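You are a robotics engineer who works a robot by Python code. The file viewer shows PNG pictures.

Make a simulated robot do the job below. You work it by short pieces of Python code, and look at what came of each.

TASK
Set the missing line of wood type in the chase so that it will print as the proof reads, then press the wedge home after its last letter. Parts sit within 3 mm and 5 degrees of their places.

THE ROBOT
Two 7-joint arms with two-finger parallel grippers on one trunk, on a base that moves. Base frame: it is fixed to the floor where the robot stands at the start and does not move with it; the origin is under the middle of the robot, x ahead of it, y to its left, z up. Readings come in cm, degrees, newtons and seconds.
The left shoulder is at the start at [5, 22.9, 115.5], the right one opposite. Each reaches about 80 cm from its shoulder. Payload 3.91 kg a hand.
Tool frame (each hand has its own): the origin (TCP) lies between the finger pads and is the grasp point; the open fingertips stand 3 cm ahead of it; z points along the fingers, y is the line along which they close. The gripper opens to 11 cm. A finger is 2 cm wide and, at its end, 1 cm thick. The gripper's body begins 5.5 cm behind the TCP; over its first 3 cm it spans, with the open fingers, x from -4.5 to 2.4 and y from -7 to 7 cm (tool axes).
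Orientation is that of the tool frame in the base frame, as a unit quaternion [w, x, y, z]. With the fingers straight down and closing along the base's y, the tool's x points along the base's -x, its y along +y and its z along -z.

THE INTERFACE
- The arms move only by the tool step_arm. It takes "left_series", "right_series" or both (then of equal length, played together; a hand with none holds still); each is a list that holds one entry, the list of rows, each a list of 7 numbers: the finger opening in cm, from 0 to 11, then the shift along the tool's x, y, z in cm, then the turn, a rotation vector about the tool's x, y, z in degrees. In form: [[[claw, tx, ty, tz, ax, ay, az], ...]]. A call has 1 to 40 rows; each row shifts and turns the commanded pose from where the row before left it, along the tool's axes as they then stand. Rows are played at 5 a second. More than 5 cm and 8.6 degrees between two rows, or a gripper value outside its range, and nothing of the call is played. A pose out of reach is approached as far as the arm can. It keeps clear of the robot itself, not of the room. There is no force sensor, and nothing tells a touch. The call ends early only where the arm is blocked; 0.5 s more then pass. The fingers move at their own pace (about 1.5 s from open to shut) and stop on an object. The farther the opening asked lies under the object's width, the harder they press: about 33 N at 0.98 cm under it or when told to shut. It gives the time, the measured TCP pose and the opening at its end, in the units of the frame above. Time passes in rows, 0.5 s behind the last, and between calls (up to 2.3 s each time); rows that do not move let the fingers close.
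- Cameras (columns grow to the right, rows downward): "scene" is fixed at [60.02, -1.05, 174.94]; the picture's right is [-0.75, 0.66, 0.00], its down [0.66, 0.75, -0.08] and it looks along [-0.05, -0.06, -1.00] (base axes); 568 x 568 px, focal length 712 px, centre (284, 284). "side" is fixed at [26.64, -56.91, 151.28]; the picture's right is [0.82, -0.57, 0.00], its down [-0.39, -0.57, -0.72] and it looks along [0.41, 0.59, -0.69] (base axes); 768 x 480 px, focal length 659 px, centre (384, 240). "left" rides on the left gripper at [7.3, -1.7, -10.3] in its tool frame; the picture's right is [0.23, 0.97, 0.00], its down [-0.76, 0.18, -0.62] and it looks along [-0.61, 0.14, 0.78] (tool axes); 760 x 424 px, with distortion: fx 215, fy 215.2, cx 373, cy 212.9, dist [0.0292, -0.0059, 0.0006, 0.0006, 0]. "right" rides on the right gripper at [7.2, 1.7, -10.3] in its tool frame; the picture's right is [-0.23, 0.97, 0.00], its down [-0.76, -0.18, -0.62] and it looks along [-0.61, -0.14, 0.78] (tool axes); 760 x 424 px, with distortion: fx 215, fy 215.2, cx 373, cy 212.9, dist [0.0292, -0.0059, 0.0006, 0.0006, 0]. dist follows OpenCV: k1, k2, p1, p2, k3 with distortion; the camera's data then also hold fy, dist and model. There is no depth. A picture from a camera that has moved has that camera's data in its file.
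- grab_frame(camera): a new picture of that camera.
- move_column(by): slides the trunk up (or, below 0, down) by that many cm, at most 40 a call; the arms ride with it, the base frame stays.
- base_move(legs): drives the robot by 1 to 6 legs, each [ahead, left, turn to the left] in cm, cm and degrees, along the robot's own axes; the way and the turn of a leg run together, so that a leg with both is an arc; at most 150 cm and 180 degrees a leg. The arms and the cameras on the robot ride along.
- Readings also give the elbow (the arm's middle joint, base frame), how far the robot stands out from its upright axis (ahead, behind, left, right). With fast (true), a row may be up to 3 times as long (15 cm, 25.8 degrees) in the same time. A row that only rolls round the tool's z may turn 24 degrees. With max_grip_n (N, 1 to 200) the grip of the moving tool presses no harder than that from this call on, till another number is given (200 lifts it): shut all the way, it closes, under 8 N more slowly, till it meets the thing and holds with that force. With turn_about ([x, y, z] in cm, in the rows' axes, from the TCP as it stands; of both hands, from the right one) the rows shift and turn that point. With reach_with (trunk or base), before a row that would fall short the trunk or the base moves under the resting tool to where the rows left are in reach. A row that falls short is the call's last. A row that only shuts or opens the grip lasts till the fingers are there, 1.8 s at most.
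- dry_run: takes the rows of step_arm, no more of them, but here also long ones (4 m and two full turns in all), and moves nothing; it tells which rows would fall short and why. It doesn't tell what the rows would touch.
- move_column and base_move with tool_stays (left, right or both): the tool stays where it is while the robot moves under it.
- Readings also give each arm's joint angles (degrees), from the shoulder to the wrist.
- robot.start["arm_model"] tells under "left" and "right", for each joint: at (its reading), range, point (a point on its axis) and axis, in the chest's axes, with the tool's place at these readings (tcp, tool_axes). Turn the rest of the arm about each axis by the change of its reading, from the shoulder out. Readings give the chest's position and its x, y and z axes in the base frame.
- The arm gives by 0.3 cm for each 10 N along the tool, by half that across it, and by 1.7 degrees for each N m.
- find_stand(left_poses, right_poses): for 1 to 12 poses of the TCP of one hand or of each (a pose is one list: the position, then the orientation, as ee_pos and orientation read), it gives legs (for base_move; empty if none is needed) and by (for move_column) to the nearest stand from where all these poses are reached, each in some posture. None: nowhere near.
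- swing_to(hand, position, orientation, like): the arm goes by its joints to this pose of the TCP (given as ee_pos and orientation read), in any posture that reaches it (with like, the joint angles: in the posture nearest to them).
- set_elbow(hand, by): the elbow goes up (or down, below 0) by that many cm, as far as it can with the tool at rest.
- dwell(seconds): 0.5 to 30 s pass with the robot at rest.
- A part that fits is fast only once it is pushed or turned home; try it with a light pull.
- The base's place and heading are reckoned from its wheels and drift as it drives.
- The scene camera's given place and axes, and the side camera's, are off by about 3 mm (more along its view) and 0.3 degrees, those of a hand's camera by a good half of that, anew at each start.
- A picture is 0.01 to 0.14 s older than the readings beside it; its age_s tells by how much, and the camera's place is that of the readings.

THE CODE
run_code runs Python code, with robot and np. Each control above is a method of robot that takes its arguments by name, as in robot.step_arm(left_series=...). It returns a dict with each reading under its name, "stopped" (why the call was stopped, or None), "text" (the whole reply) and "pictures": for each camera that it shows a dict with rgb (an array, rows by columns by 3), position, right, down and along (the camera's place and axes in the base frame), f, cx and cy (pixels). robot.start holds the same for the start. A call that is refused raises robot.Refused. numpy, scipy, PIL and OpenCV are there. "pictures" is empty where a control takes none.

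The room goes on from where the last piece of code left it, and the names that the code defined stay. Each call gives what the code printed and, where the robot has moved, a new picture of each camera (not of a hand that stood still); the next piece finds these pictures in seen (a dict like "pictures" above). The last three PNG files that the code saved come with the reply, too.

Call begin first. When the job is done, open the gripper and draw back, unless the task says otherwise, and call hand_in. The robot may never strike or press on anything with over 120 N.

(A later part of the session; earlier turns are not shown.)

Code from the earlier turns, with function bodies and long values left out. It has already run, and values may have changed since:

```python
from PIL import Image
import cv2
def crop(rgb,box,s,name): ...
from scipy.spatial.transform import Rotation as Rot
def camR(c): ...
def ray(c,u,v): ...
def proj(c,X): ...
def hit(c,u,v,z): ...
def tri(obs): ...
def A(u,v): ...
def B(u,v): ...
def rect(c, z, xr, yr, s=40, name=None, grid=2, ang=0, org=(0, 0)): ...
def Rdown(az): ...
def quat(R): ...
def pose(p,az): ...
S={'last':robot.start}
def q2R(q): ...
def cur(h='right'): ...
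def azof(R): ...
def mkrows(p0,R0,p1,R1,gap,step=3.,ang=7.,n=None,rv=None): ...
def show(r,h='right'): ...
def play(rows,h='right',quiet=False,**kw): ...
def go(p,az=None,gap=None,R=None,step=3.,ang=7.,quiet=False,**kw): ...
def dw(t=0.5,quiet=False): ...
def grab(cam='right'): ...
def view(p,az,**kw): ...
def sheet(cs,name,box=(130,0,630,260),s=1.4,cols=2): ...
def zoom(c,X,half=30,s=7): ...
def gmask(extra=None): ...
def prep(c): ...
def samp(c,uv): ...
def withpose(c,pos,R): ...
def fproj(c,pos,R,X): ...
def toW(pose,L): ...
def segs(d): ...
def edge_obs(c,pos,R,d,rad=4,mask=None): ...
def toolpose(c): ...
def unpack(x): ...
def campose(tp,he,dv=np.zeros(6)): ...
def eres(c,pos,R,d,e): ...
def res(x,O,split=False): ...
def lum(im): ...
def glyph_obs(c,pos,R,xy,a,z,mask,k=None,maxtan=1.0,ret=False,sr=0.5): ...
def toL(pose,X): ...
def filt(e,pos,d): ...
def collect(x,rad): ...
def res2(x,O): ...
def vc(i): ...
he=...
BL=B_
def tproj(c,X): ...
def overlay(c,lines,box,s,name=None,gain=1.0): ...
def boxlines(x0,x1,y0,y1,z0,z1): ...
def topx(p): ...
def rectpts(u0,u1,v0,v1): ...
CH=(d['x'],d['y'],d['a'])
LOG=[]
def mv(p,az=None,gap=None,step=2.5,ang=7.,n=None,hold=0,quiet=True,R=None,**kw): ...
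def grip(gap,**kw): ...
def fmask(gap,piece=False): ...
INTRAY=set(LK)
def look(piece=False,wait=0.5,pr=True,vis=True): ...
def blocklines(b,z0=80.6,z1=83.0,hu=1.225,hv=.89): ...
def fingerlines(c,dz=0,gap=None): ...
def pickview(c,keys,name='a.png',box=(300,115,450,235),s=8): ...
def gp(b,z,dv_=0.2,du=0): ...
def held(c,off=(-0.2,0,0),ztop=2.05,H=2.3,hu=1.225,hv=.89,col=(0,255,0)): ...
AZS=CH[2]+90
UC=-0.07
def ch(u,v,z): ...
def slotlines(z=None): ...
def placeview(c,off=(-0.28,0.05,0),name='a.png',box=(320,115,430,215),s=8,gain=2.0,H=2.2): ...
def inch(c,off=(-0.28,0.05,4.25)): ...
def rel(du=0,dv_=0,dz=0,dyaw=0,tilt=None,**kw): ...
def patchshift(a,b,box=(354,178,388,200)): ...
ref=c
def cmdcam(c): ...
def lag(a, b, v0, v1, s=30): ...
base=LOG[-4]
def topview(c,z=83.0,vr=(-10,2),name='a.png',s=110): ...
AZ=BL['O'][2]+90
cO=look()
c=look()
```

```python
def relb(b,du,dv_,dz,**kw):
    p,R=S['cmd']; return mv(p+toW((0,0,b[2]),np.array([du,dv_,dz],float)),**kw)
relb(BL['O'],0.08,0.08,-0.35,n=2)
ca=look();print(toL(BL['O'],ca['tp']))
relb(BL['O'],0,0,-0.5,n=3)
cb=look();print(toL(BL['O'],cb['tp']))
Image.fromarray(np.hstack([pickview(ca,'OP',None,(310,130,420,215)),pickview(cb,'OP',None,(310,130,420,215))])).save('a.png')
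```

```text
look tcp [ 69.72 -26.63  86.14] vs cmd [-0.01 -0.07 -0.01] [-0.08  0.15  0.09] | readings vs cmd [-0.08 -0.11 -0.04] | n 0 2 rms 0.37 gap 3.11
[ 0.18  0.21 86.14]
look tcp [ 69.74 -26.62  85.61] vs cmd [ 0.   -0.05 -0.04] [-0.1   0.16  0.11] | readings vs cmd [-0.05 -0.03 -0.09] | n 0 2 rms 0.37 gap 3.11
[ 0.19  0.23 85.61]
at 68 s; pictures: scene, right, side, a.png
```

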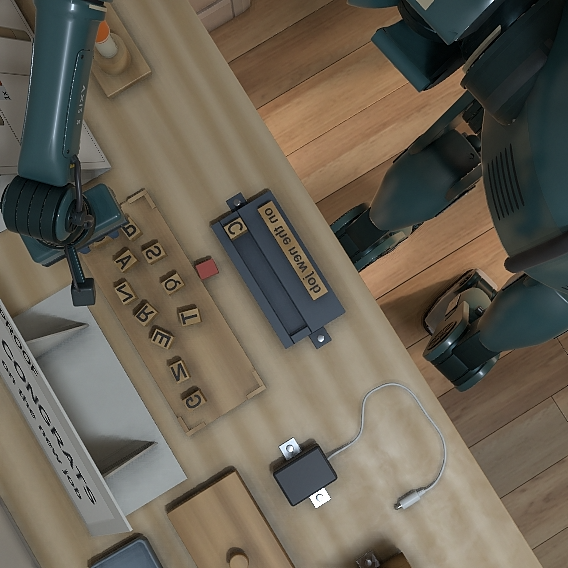

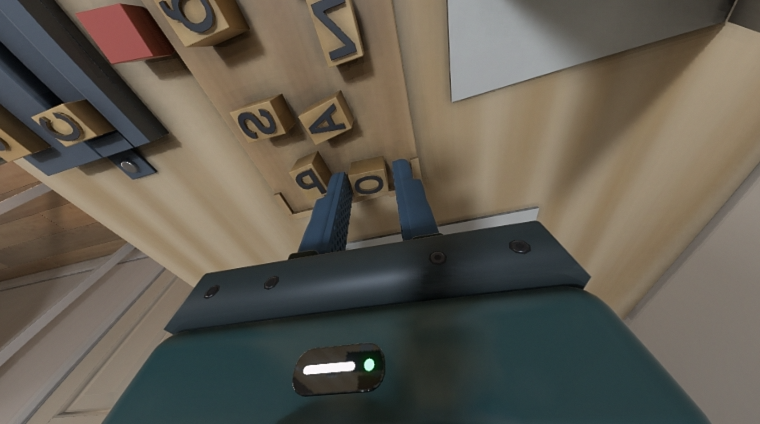

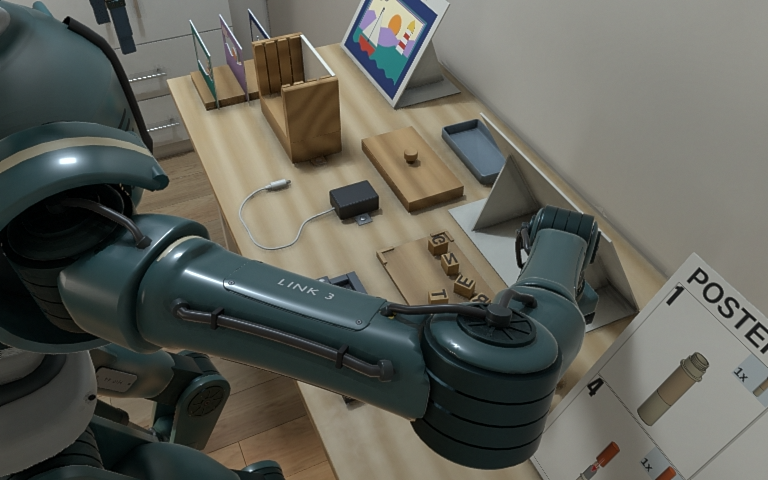

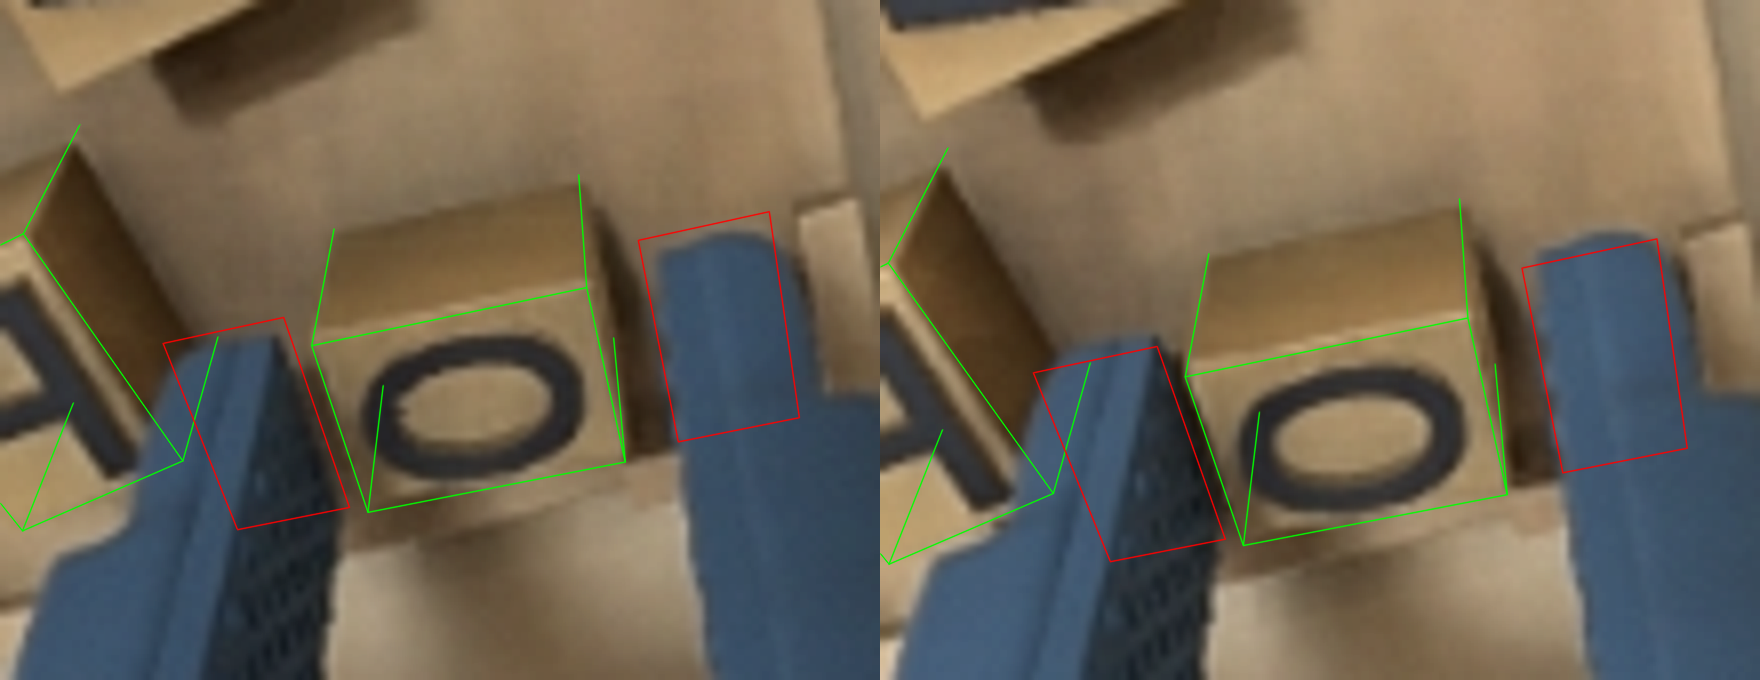

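```python
relb(BL['O'],-0.03,0,-0.6,n=3,hold=1)
grip(0,max_grip_n=15)
c0=look(True)
INTRAY.discard('O')
offx=-float(toL(BL['O'],c0['tp'])[1]); print('offx',offx,'ztop',c0['tp'][2]-83)
relb(BL['O'],0,0,3.3,step=1.1)
def slotv(i): return -8.3+0.9+1.8*i
def hover(i,offx,extra=0.55):
    mv(ch(UC-.05,slotv(i)+extra-offx,88.3),AZS)
    mv(ch(UC-.05,slotv(i)+extra-offx,86.5),step=0.7,hold=1)
    c=look(True);inch(c,(offx,0.05,4.25));placeview(c,(offx,0.05,0));return c
c=hover(1,offx)
```

```text
gap 2.42
look tcp [ 69.75 -26.63  85.06] vs cmd [ 0.05 -0.07  0.01] [-0.09  0.19 -0.23] | readings vs cmd [-0.07 -0.11  0.01] | n 0 2 rms 0.34 gap 2.43
offx -0.22241402045746353 ztop 2.056967334845538
look tcp [ 55.66 -13.34  86.33] vs cmd [-0.08 -0.02 -0.17] [-0.05  0.14 -0.18] | readings vs cmd [-0.06 -0.01 -0.22] | n 16 2 rms 0.52 gap 2.42
piece foot in chase: u -0.16 (want -0.07) v -5.09 z 82.08 yaw -0.18 tilt [-0.13 -0.07]
at 74 s; pictures: scene, right, side, a.png
```

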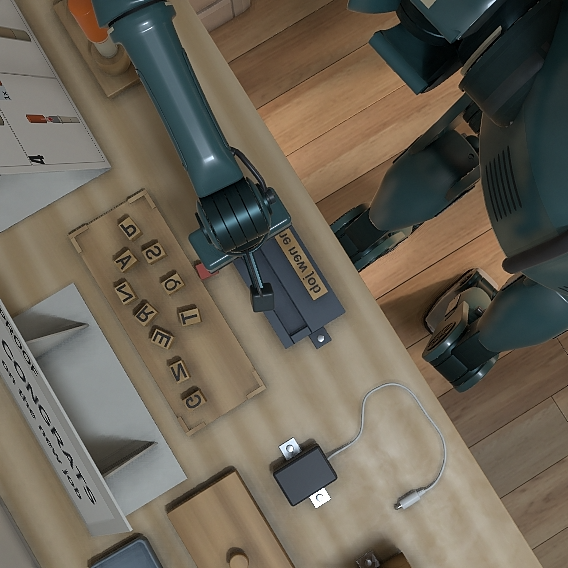

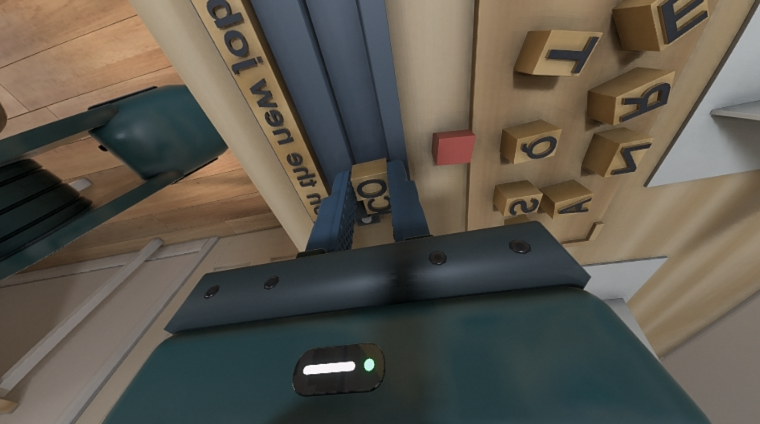

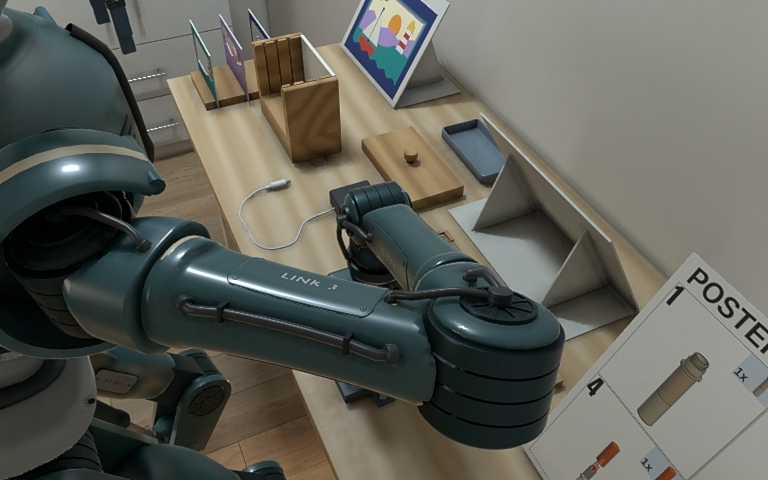

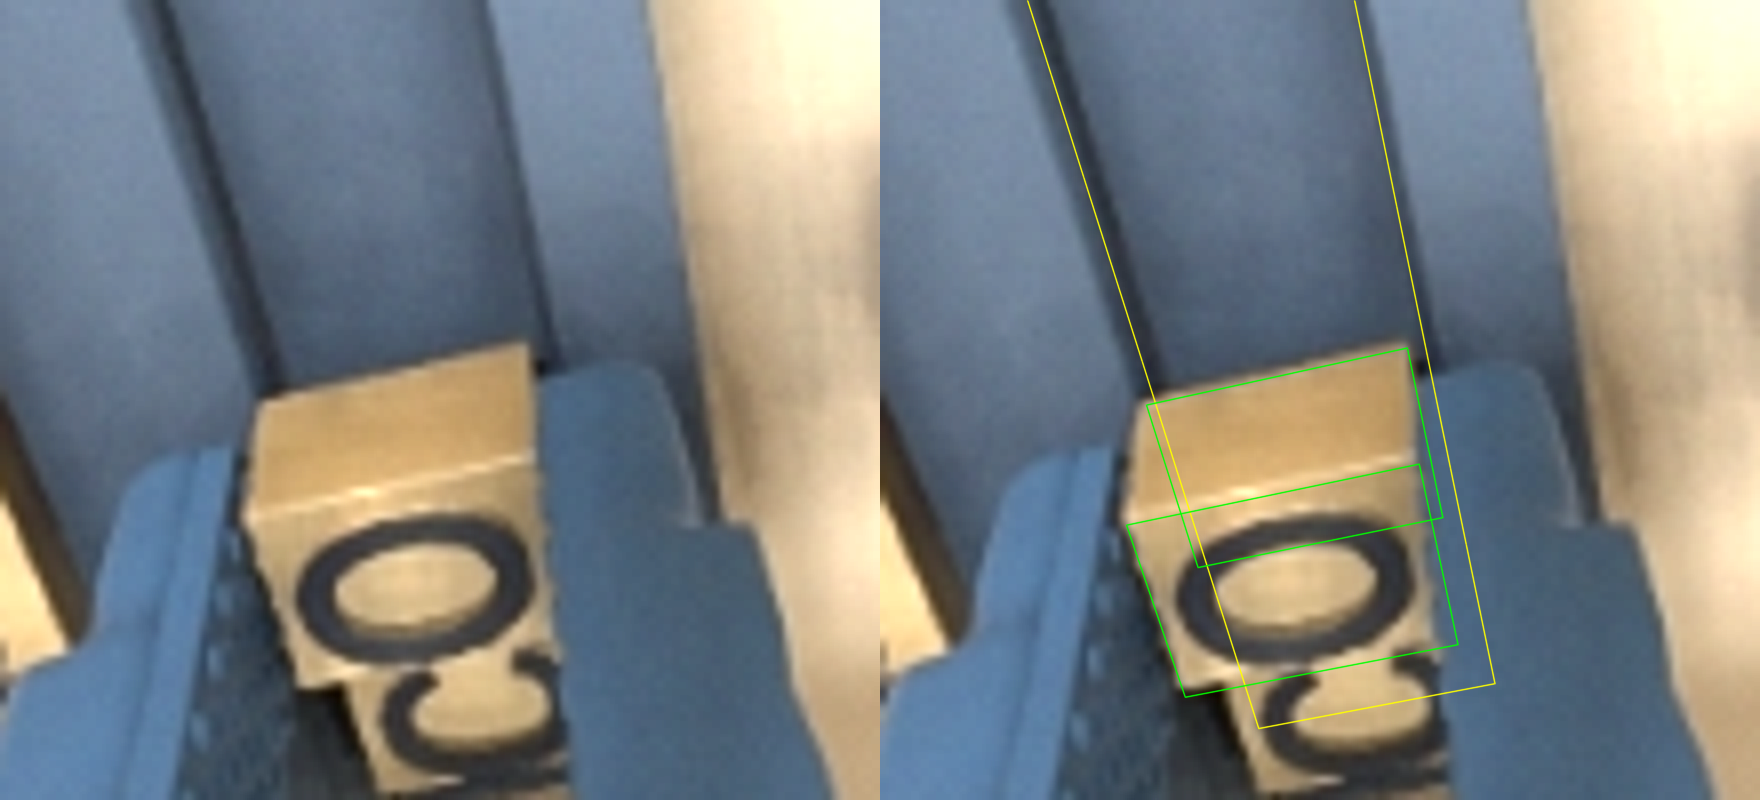

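```python
def insert(i,offx,c,target=None,zf=85.15):
    off=(offx,0.05,4.25)
    q,a=inch(c,off)
    rel(0.7*(UC-q[0]),0,-0.2,n=2)
    ref=look(True);q,a=inch(ref,off)
    if abs(q[0]-UC)>0.16: 
        rel(0.7*(UC-q[0]),0,0,n=2);ref=look(True);q,a=inch(ref,off)
    rel(dz=85.42-S['cmd'][0][2],step=0.22)
    c=look(True);q,a=inch(c,off);ps=patchshift(ref,c);print('shift in grip',ps)
    if c['err'][2]>0.17 or abs(ps[1])>0.7: 
        placeview(c,(offx,.05,0)); print('NOT IN'); return False
    t=slotv(i) if target is None else target
    rel(dv_=t-q[1]-0.08,step=0.15)
    c=look(True);inch(c,off);print('shift in grip',patchshift(ref,c))
    rel(dz=zf-S['cmd'][0][2],n=2,hold=1)
    grip(3.1)
    rel(dz=2.2,step=0.6)
    return True
def inspect(v,vr=None,name='a.png'):
    mv(ch(UC-1.7,v-6.3,87.6),AZS)
    c=look(); topview(c,vr=vr or (max(-10,v-5.5),v+2.5),name=name); return c
if insert(1,-0.16,c): c=inspect(slotv(1))
```

```text
piece foot in chase: u -0.16 (want -0.07) v -5.03 z 82.08 yaw -0.18 tilt [-0.13 -0.07]
look tcp [ 55.74 -13.4   86.19] vs cmd [-0.06 -0.08 -0.11] [-0.09  0.16 -0.21] | readings vs cmd [-0.08 -0.02 -0.12] | n 15 2 rms 0.54 gap 2.42
piece foot in chase: u -0.07 (want -0.07) v -5.08 z 81.94 yaw -0.21 tilt [-0.14 -0.11]
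look tcp [ 55.74 -13.39  85.31] vs cmd [-0.06 -0.07 -0.11] [-0.04  0.13 -0.17] | readings vs cmd [-0.1  -0.14 -0.08] | n 15 2 rms 0.67 gap 2.42
piece foot in chase: u -0.06 (want -0.07) v -5.07 z 81.06 yaw -0.17 tilt [-0.12 -0.06]
shift in grip [-0.04 -0.08  0.95]
look tcp [ 55.65 -13.93  85.32] vs cmd [-0.05 -0.   -0.1 ] [-0.03  0.16 -0.16] | readings vs cmd [-0.06 -0.01 -0.13] | n 15 2 rms 0.74 gap 2.42
piece foot in chase: u -0.06 (want -0.07) v -5.61 z 81.07 yaw -0.16 tilt [-0.16 -0.06]
shift in grip [-0.05 -0.01  0.99]
gap 3.11
look tcp [ 52.8  -20.01  87.42] vs cmd [-0.13 -0.   -0.18] [-0.09  0.25 -0.27] | readings vs cmd [-0.14  0.04 -0.12] | n 11 2 rms 0.72 gap 3.11
at 83 s; pictures: scene, right, side, a.png
```

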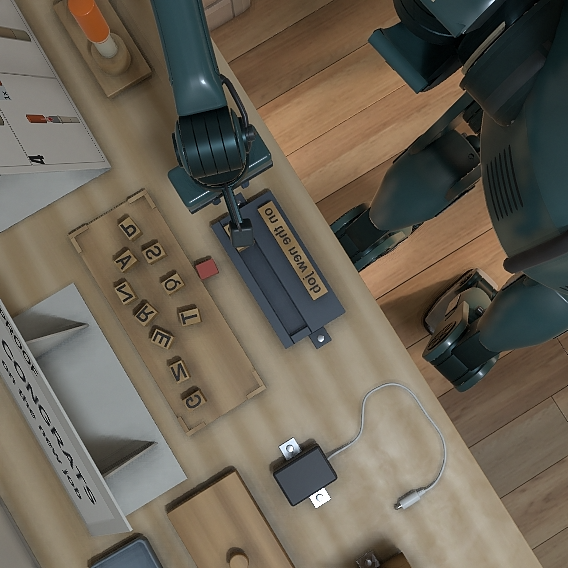

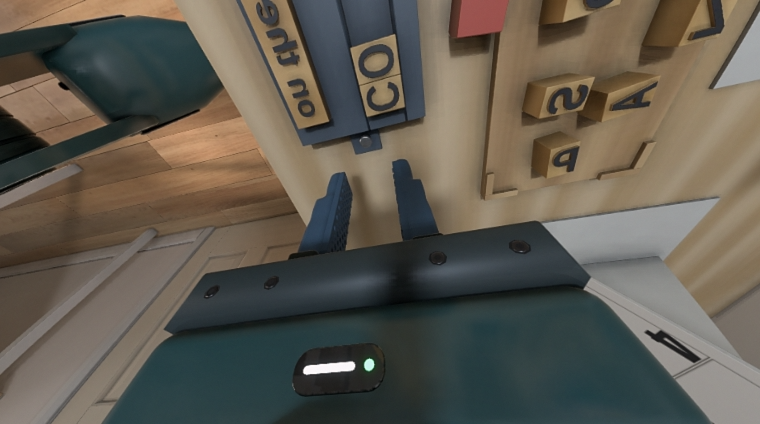

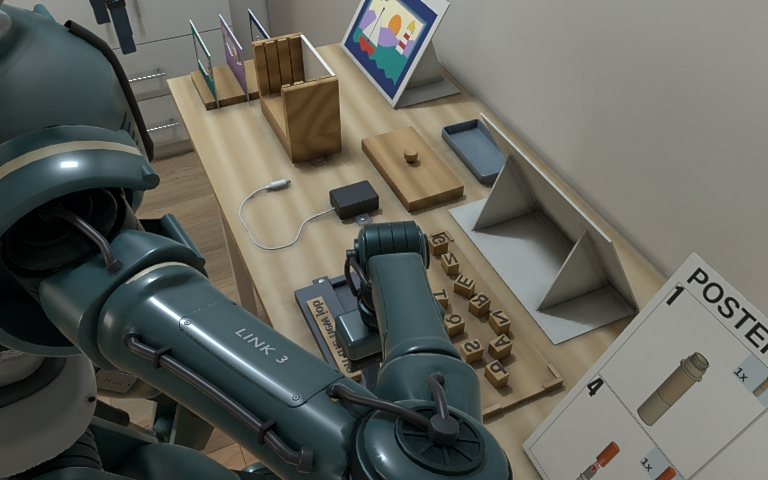

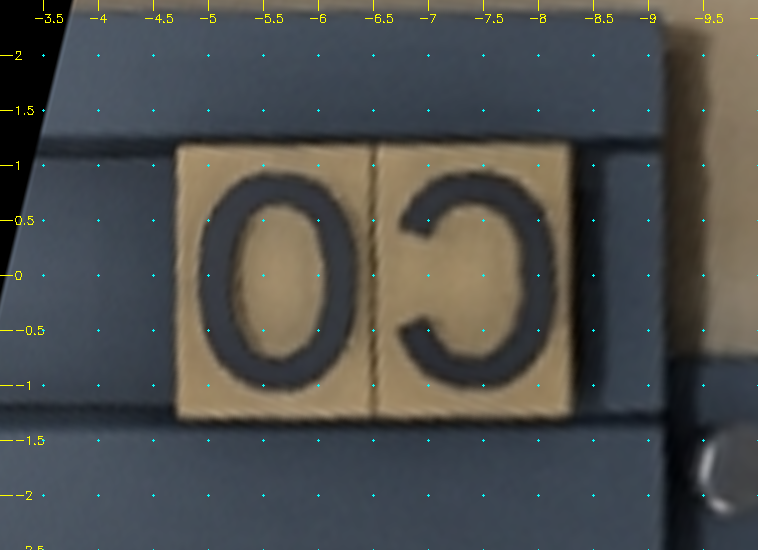

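```python
def above(k,gap=3.2,daz=90,dv_=0.25,keys=None,du=-0.05):
    b=BL[k]
    p,R=S['cmd']
    if p[2]<87.4: mv([p[0],p[1],87.6])
    tgt=gp(b,88,dv_,du); mv(tgt,b[2]+daz,gap)
    tgt[2]=86.45; mv(tgt,step=0.6,hold=1,quiet=False)
    c=look(); print('tcp in block frame',toL(b,c['tp'])); pickview(c,keys or k); return c
c=above('N',keys='NGE')
```

```text
mv [72.87 -6.42 86.45] err [-0.07 -0.08 -0.21] [-0.34  0.05 -0.1 ] gap 3.11 j7 -107.7 elb [55.89, -28.81, 116.08]
look tcp [72.85 -6.46 86.29] vs cmd [-0.02 -0.03 -0.16] [-0.22  0.03 -0.02] | readings vs cmd [-0.04 -0.01 -0.2 ] | n 0 3 rms 0.76 gap 3.11
tcp in block frame [-0.09  0.26 86.29]
at 88 s; pictures: scene, right, side, a.png
```

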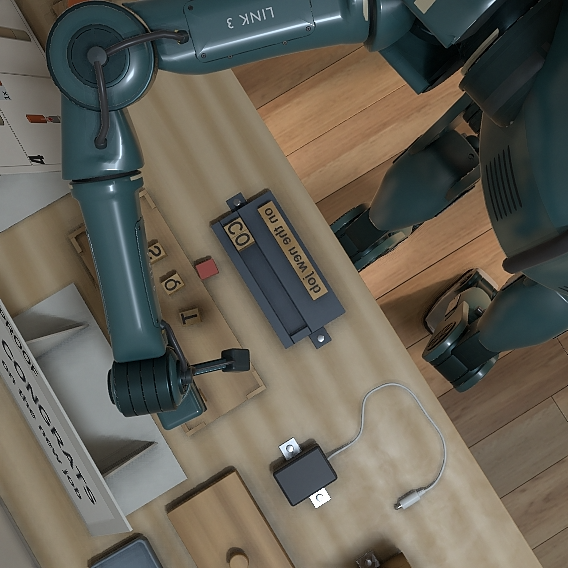

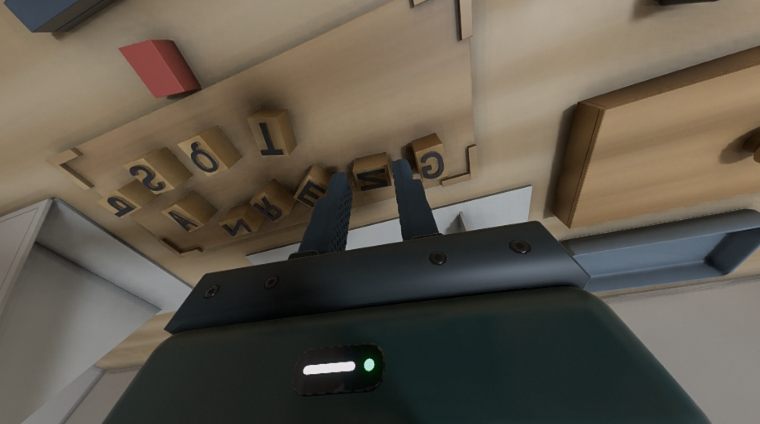

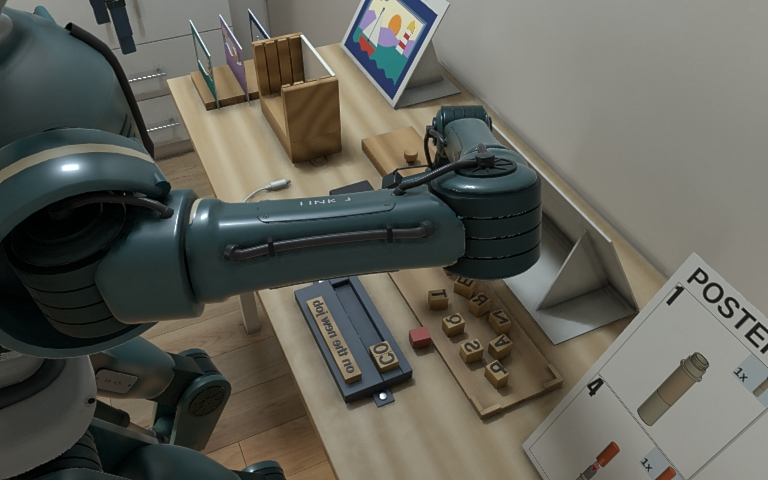

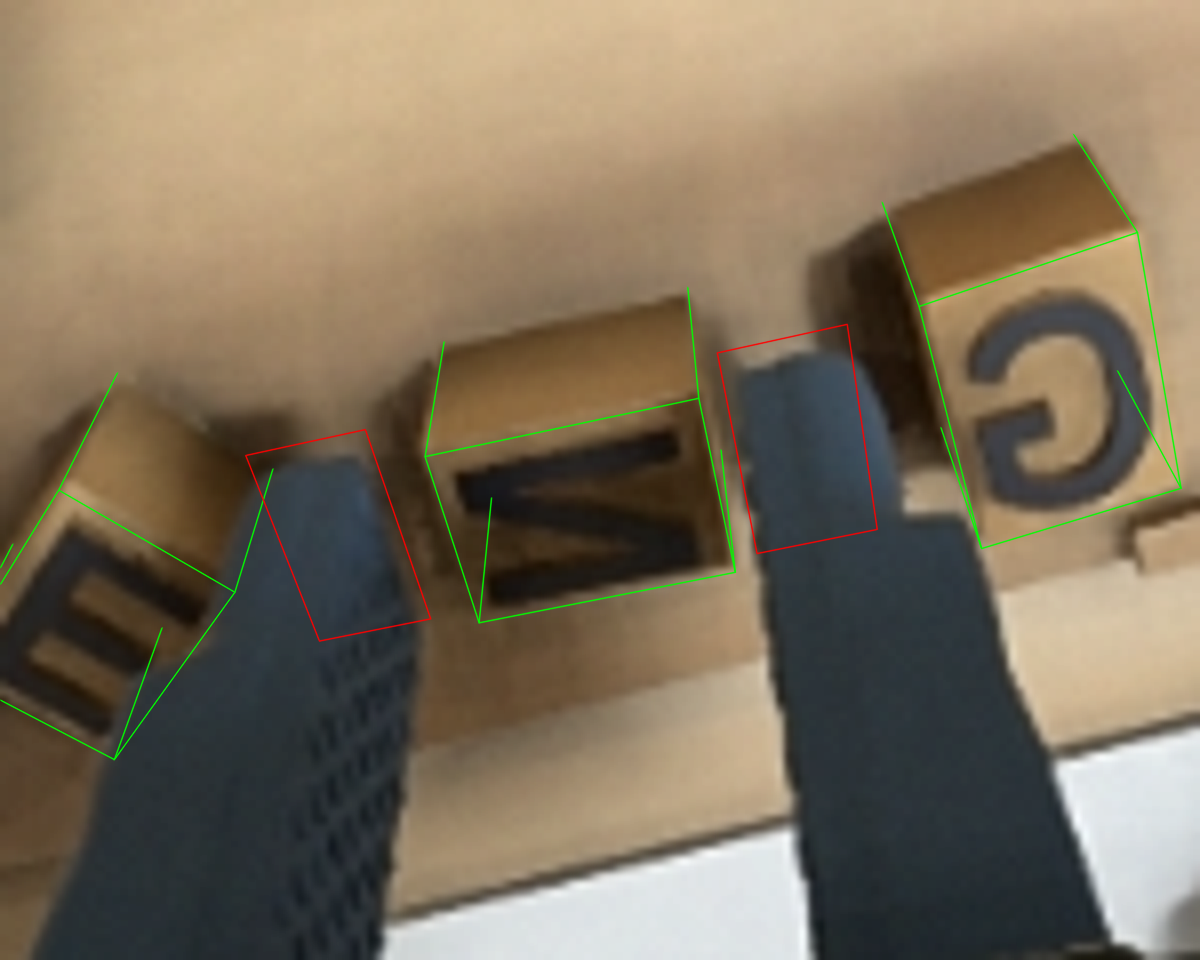

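```python
def take(k,c,du=-0.05,zt=85.0):
    b=BL[k];q=toL(b,c['tp'])
    relb(b,0.7*(du-q[0]),0,zt-q[2],step=0.4,hold=1)
    grip(0,max_grip_n=15)
    c0=look(True);INTRAY.discard(k)
    offx=-float(toL(b,c0['tp'])[1]); print('offx %.2f ztop %.2f'%(offx,c0['tp'][2]-83))
    relb(b,0,0,3.3,step=1.1)
    return offx
offx=take('N',c)
c=hover(2,offx)
```

```text
gap 2.45
look tcp [72.85 -6.43 85.04] vs cmd [-0.03 -0.03 -0.13] [-0.24  0.03 -0.02] | readings vs cmd [-0.02  0.04 -0.18] | n 0 3 rms 0.83 gap 2.45
offx -0.27 ztop 2.04
look tcp [ 56.02 -11.45  86.37] vs cmd [-0.03  0.05 -0.13] [-0.32  0.42 -0.05] | readings vs cmd [ 0.02  0.01 -0.1 ] | n 20 3 rms 0.58 gap 2.45
piece foot in chase: u -0.14 (want -0.07) v -3.23 z 82.13 yaw -0.05 tilt [-0.36 -0.39]
at 96 s; pictures: scene, right, side, a.png
```

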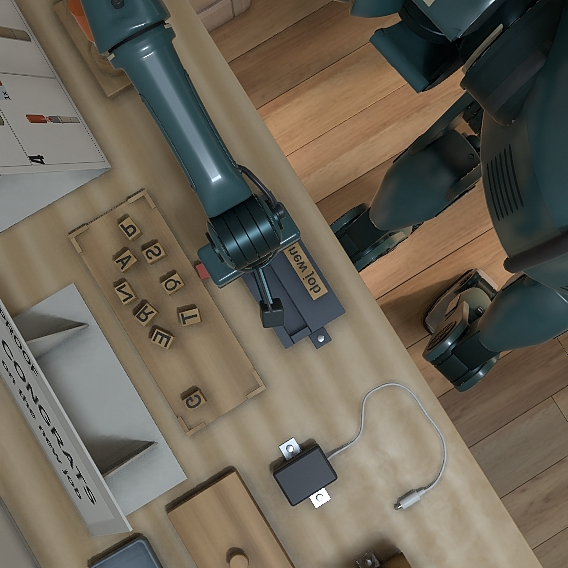

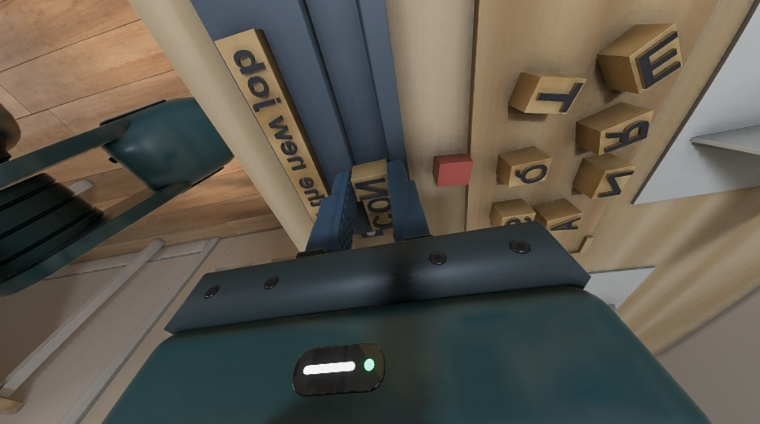

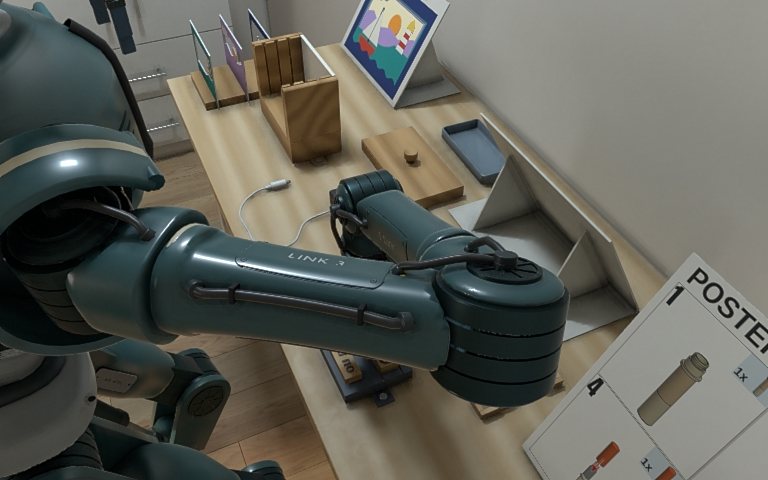

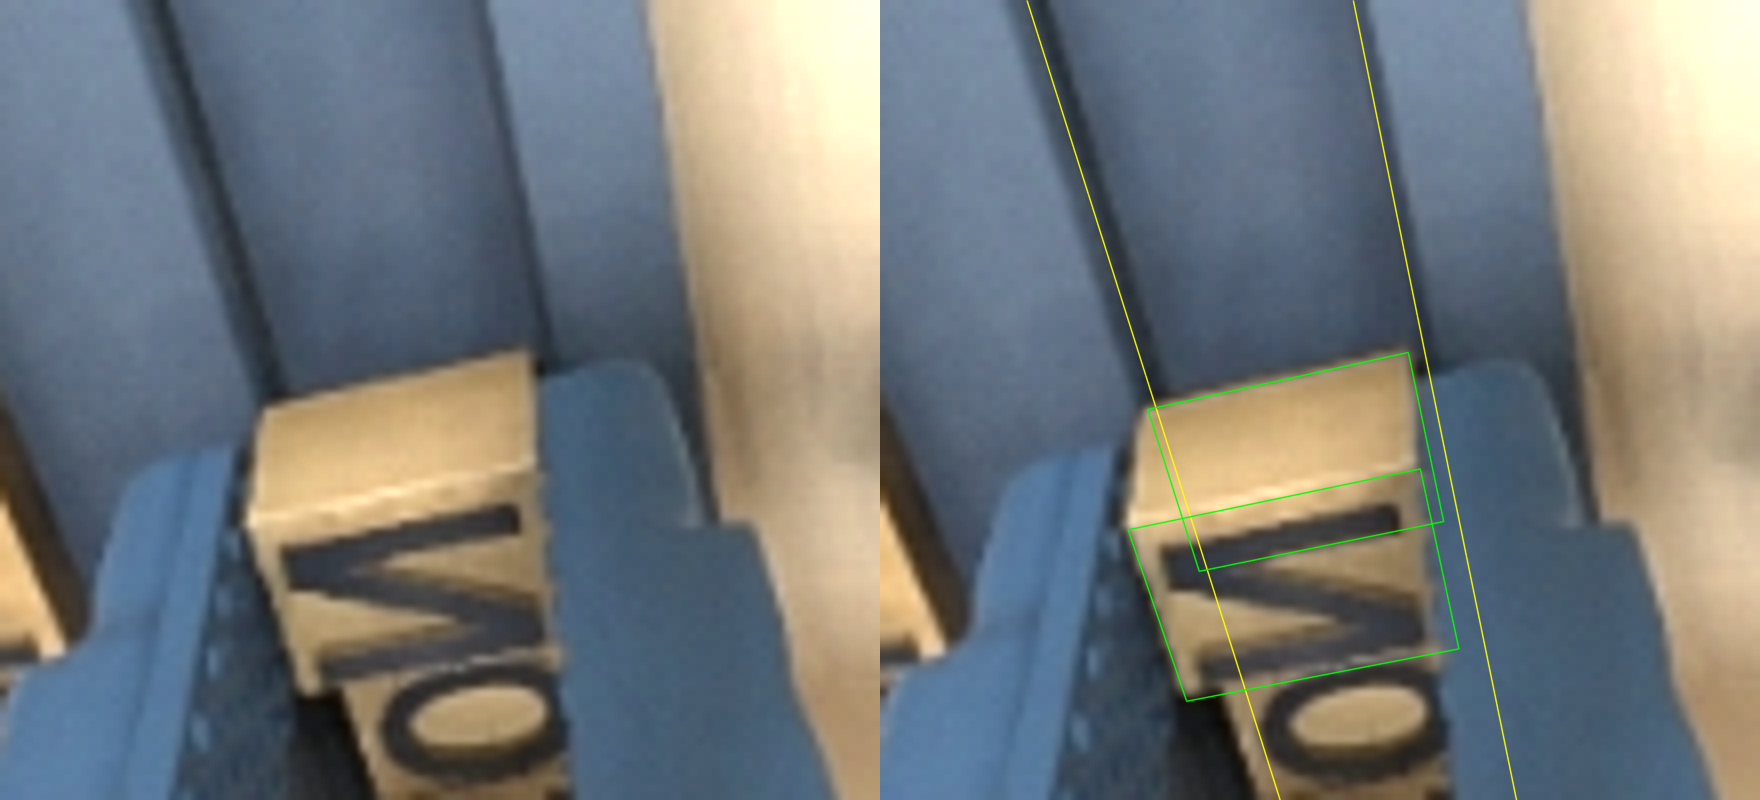

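```python
if insert(2,-0.25,c,zf=85.2):
    c=inspect(slotv(2),name='b.png')
    c=above('G',gap=3.4,daz=-90,dv_=0,du=0.05)
```

```text
piece foot in chase: u -0.14 (want -0.07) v -3.22 z 82.13 yaw -0.05 tilt [-0.36 -0.39]
look tcp [ 56.03 -11.45  86.24] vs cmd [-0.07  0.05 -0.06] [-0.31  0.43 -0.05] | readings vs cmd [-0.09  0.06 -0.04] | n 20 3 rms 0.58 gap 2.45
piece foot in chase: u -0.13 (want -0.07) v -3.22 z 81.99 yaw -0.05 tilt [-0.37 -0.37]
look tcp [ 56.05 -11.42  85.33] vs cmd [-0.04  0.08 -0.09] [-0.26  0.21 -0.02] | readings vs cmd [-0.06  0.06 -0.08] | n 19 2 rms 0.44 gap 2.45
piece foot in chase: u -0.09 (want -0.07) v -3.18 z 81.08 yaw -0.02 tilt [-0.16 -0.29]
shift in grip [-0.02 -0.04  0.99]
look tcp [ 55.92 -12.11  85.36] vs cmd [-0.06  0.09 -0.06] [-0.1   0.15 -0.01] | readings vs cmd [-0.03  0.13 -0.05] | n 19 2 rms 0.47 gap 2.45
piece foot in chase: u -0.10 (want -0.07) v -3.87 z 81.11 yaw -0.01 tilt [-0.13 -0.13]
shift in grip [-0.06 -0.04  0.99]
gap 3.15
look tcp [ 53.17 -18.2   87.48] vs cmd [-0.06  0.04 -0.12] [-0.13  0.23 -0.04] | readings vs cmd [-0.03  0.03 -0.1 ] | n 15 1 rms 0.23 gap 3.15
mv [74.02 -2.35 86.45] err [ 0.04  0.01 -0.2 ] [-0.06  0.25 -0.3 ] gap 3.4 j7 -23.3 elb [57.45, -25.4, 115.32]
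look tcp [74.02 -2.38 86.33] vs cmd [ 0.01 -0.03 -0.12] [-0.05  0.14 -0.22] | readings vs cmd [ 0.01 -0.05 -0.18] | n 0 0 rms 0.00 gap 3.4
tcp in block frame [ 0.04  0.03 86.33]
at 108 s; pictures: scene, right, side, b.png, a.png
```

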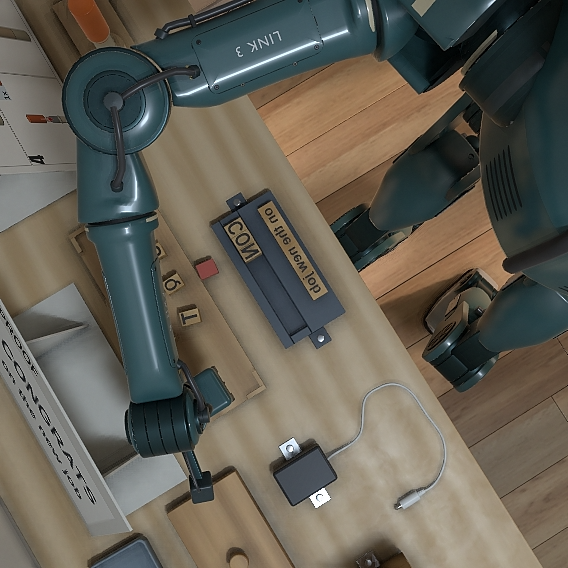

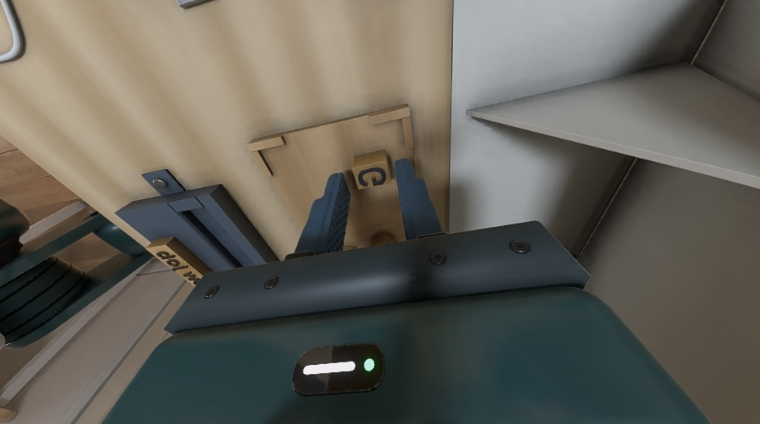

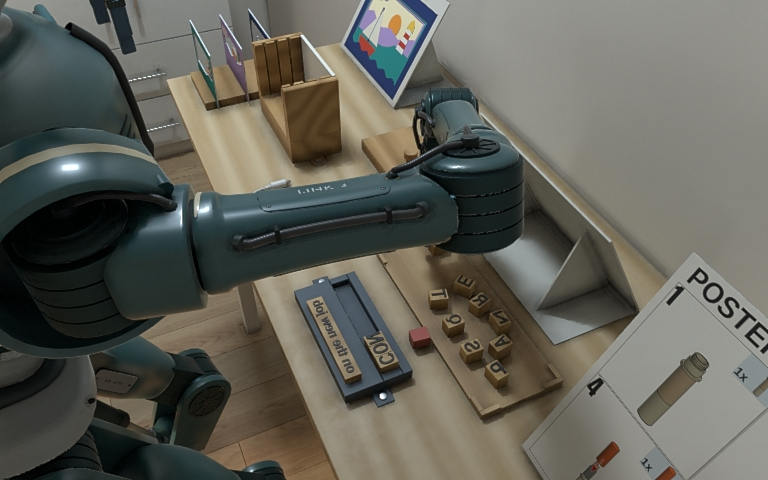

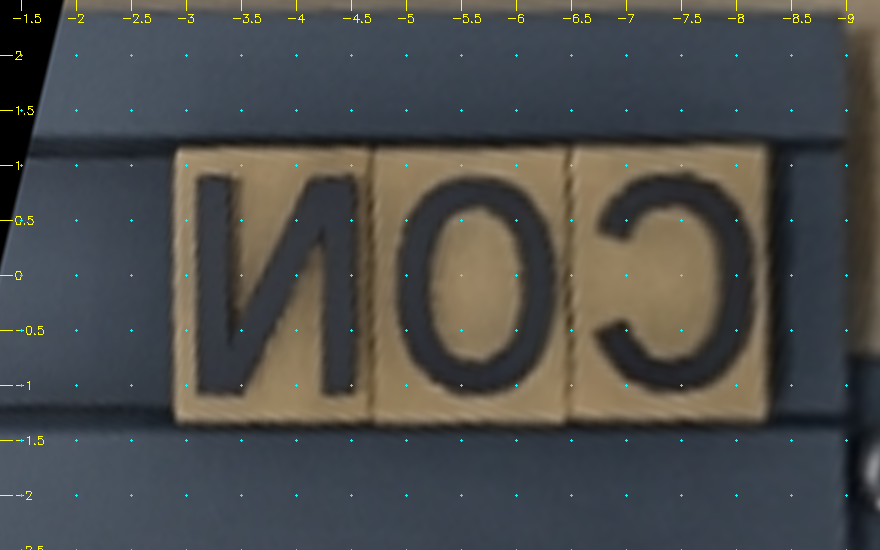

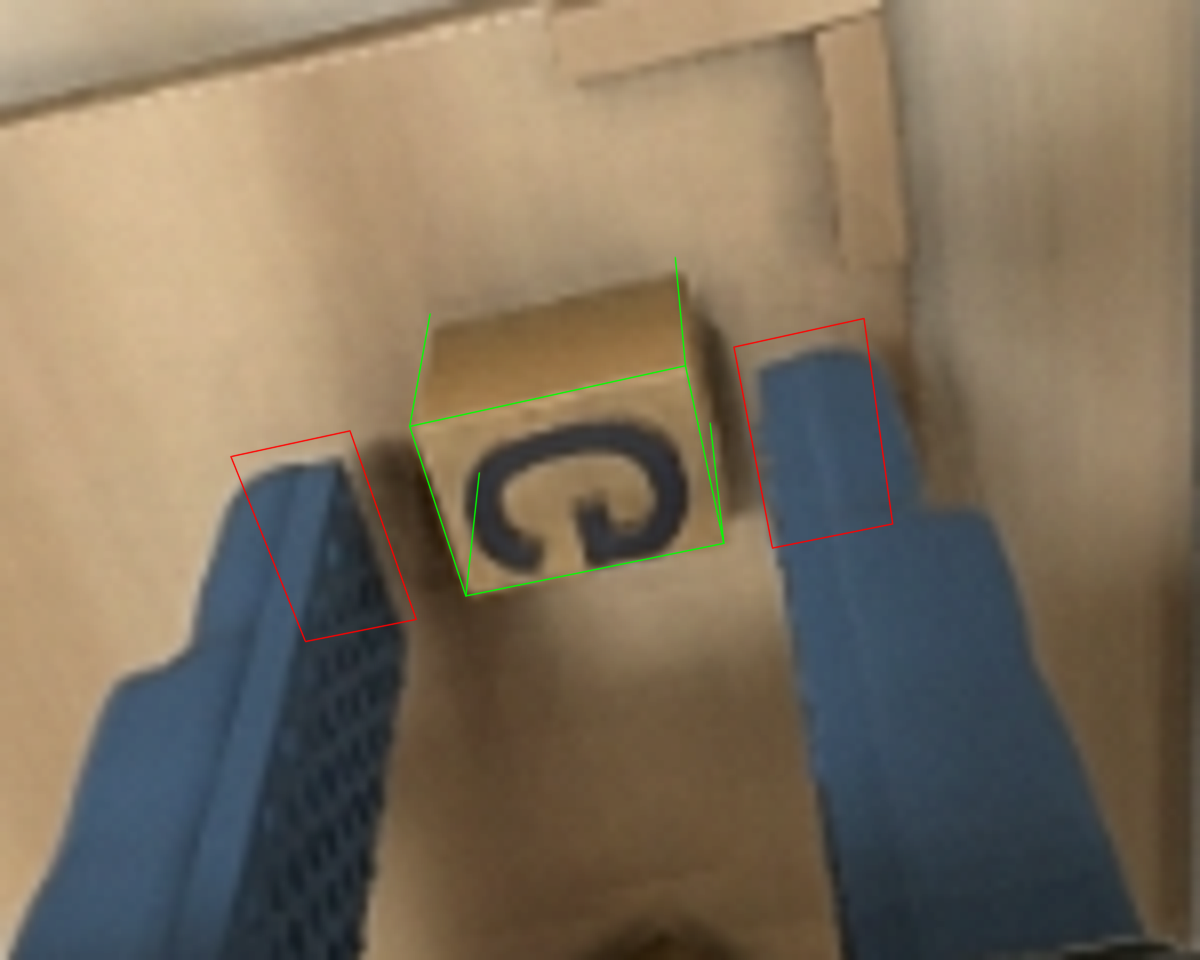

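```python
ox=take('G',c,du=0.05)
zpick=S['cmd'][0][2]-3.3
def stage(k,xy,az,updir,zpick,gap_open,off=(0,0.05)):
    mv([xy[0],xy[1],88.3],az)
    mv([xy[0],xy[1],zpick+0.4],step=0.8)
    mv([xy[0],xy[1],zpick-0.02],step=0.2,hold=1)
    c=look(True)
    p=c['tp']+c['tR']@np.array([off[0],off[1],3]); BL[k]=[p[0],p[1],updir+azof(c['tR'])-az]
    grip(gap_open)
    mv([xy[0],xy[1],88],step=0.8)
    print(BL[k])
stage('G',(69,-4.5),-8.3,81.7,zpick,3.4,(-ox,0.05))
mv([69,-4.5,88],80)
c=above('G',gap=3.4)
```

```text
gap 2.41
look tcp [74.01 -2.38 85.08] vs cmd [ 0.   -0.03 -0.04] [-0.09  0.14 -0.21] | readings vs cmd [ 0.   -0.04 -0.06] | n 0 0 rms 0.00 gap 2.41
offx -0.03 ztop 2.08
look tcp [69.19 -4.49 85.06] vs cmd [ 0.19  0.01 -0.05] [-0.04  0.17 -0.08] | readings vs cmd [ 0.02  0.05 -0.11] | n 0 4 rms 1.06 gap 2.41
gap 3.42
[np.float64(69.19881578266605), np.float64(-4.542906887219014), 81.61518305749603]
mv [68.94 -4.56 86.45] err [-0.06  0.04 -0.12] [-0.33  0.14 -0.1 ] gap 3.42 j7 -105.5 elb [55.86, -29.32, 116.25]
look tcp [68.89 -4.53 86.37] vs cmd [-0.05  0.03 -0.08] [-0.21  0.08 -0.1 ] | readings vs cmd [-0.04  0.06 -0.12] | n 0 1 rms 0.08 gap 3.42
tcp in block frame [-0.03  0.31 86.37]
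at 128 s; pictures: scene, right, side, a.png
```

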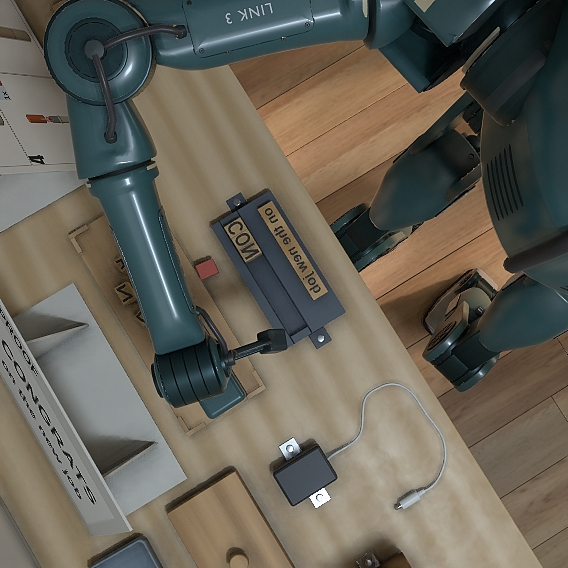

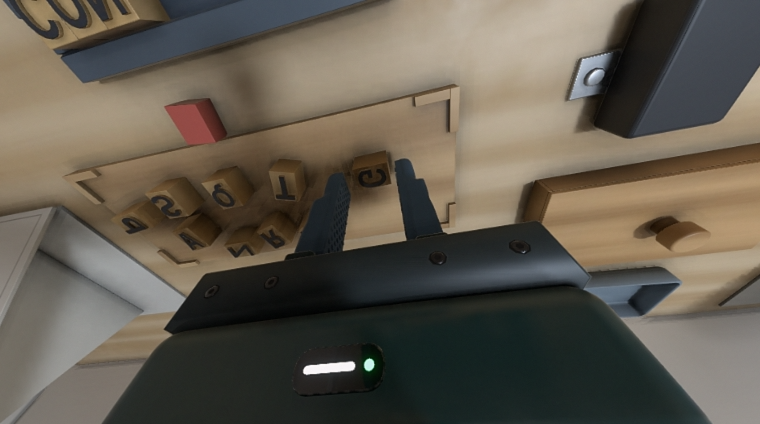

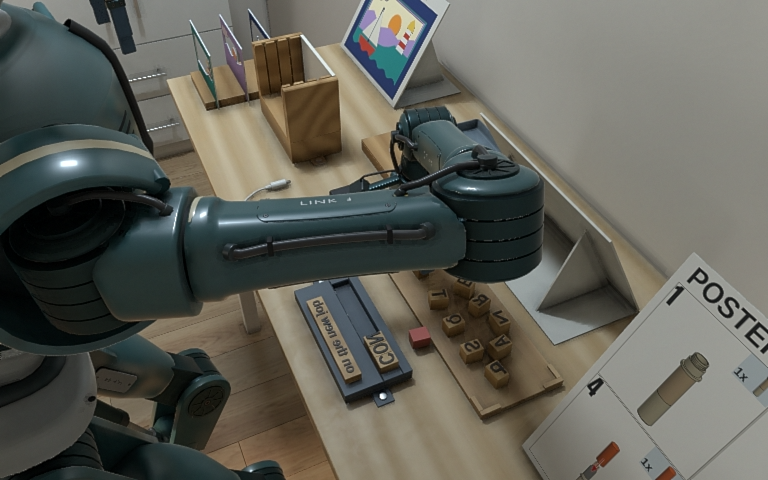

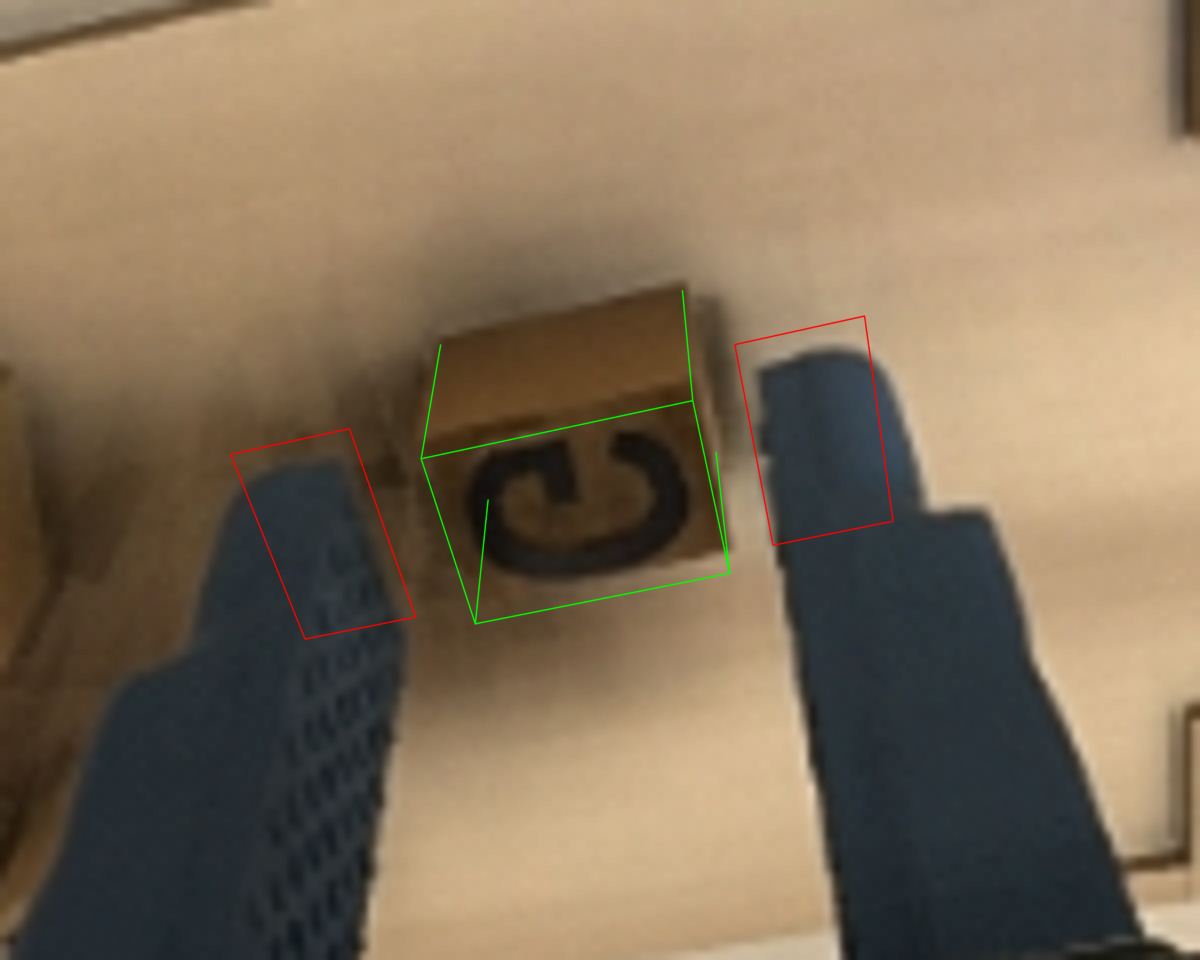

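```python
p=gp(BL['G'],0,0.19);BL['G'][:2]=p[:2]
relb(BL['G'],0,0.14,0,n=2)
offx=take('G',c)
c=hover(3,offx)
```

```text
gap 2.45
look tcp [68.81 -4.55 85.03] vs cmd [ 0.01 -0.   -0.05] [-0.19  0.12 -0.03] | readings vs cmd [ 0.    0.03 -0.1 ] | n 0 1 rms 0.10 gap 2.45
offx -0.19 ztop 2.03
look tcp [56.38 -9.76 86.31] vs cmd [ 0.05  0.04 -0.19] [-0.13  0.09 -0.01] | readings vs cmd [ 0.1   0.02 -0.23] | n 16 3 rms 0.52 gap 2.45
piece foot in chase: u -0.04 (want -0.07) v -1.41 z 82.06 yaw -0.01 tilt [-0.07 -0.14]
at 137 s; pictures: scene, right, side, a.png
```

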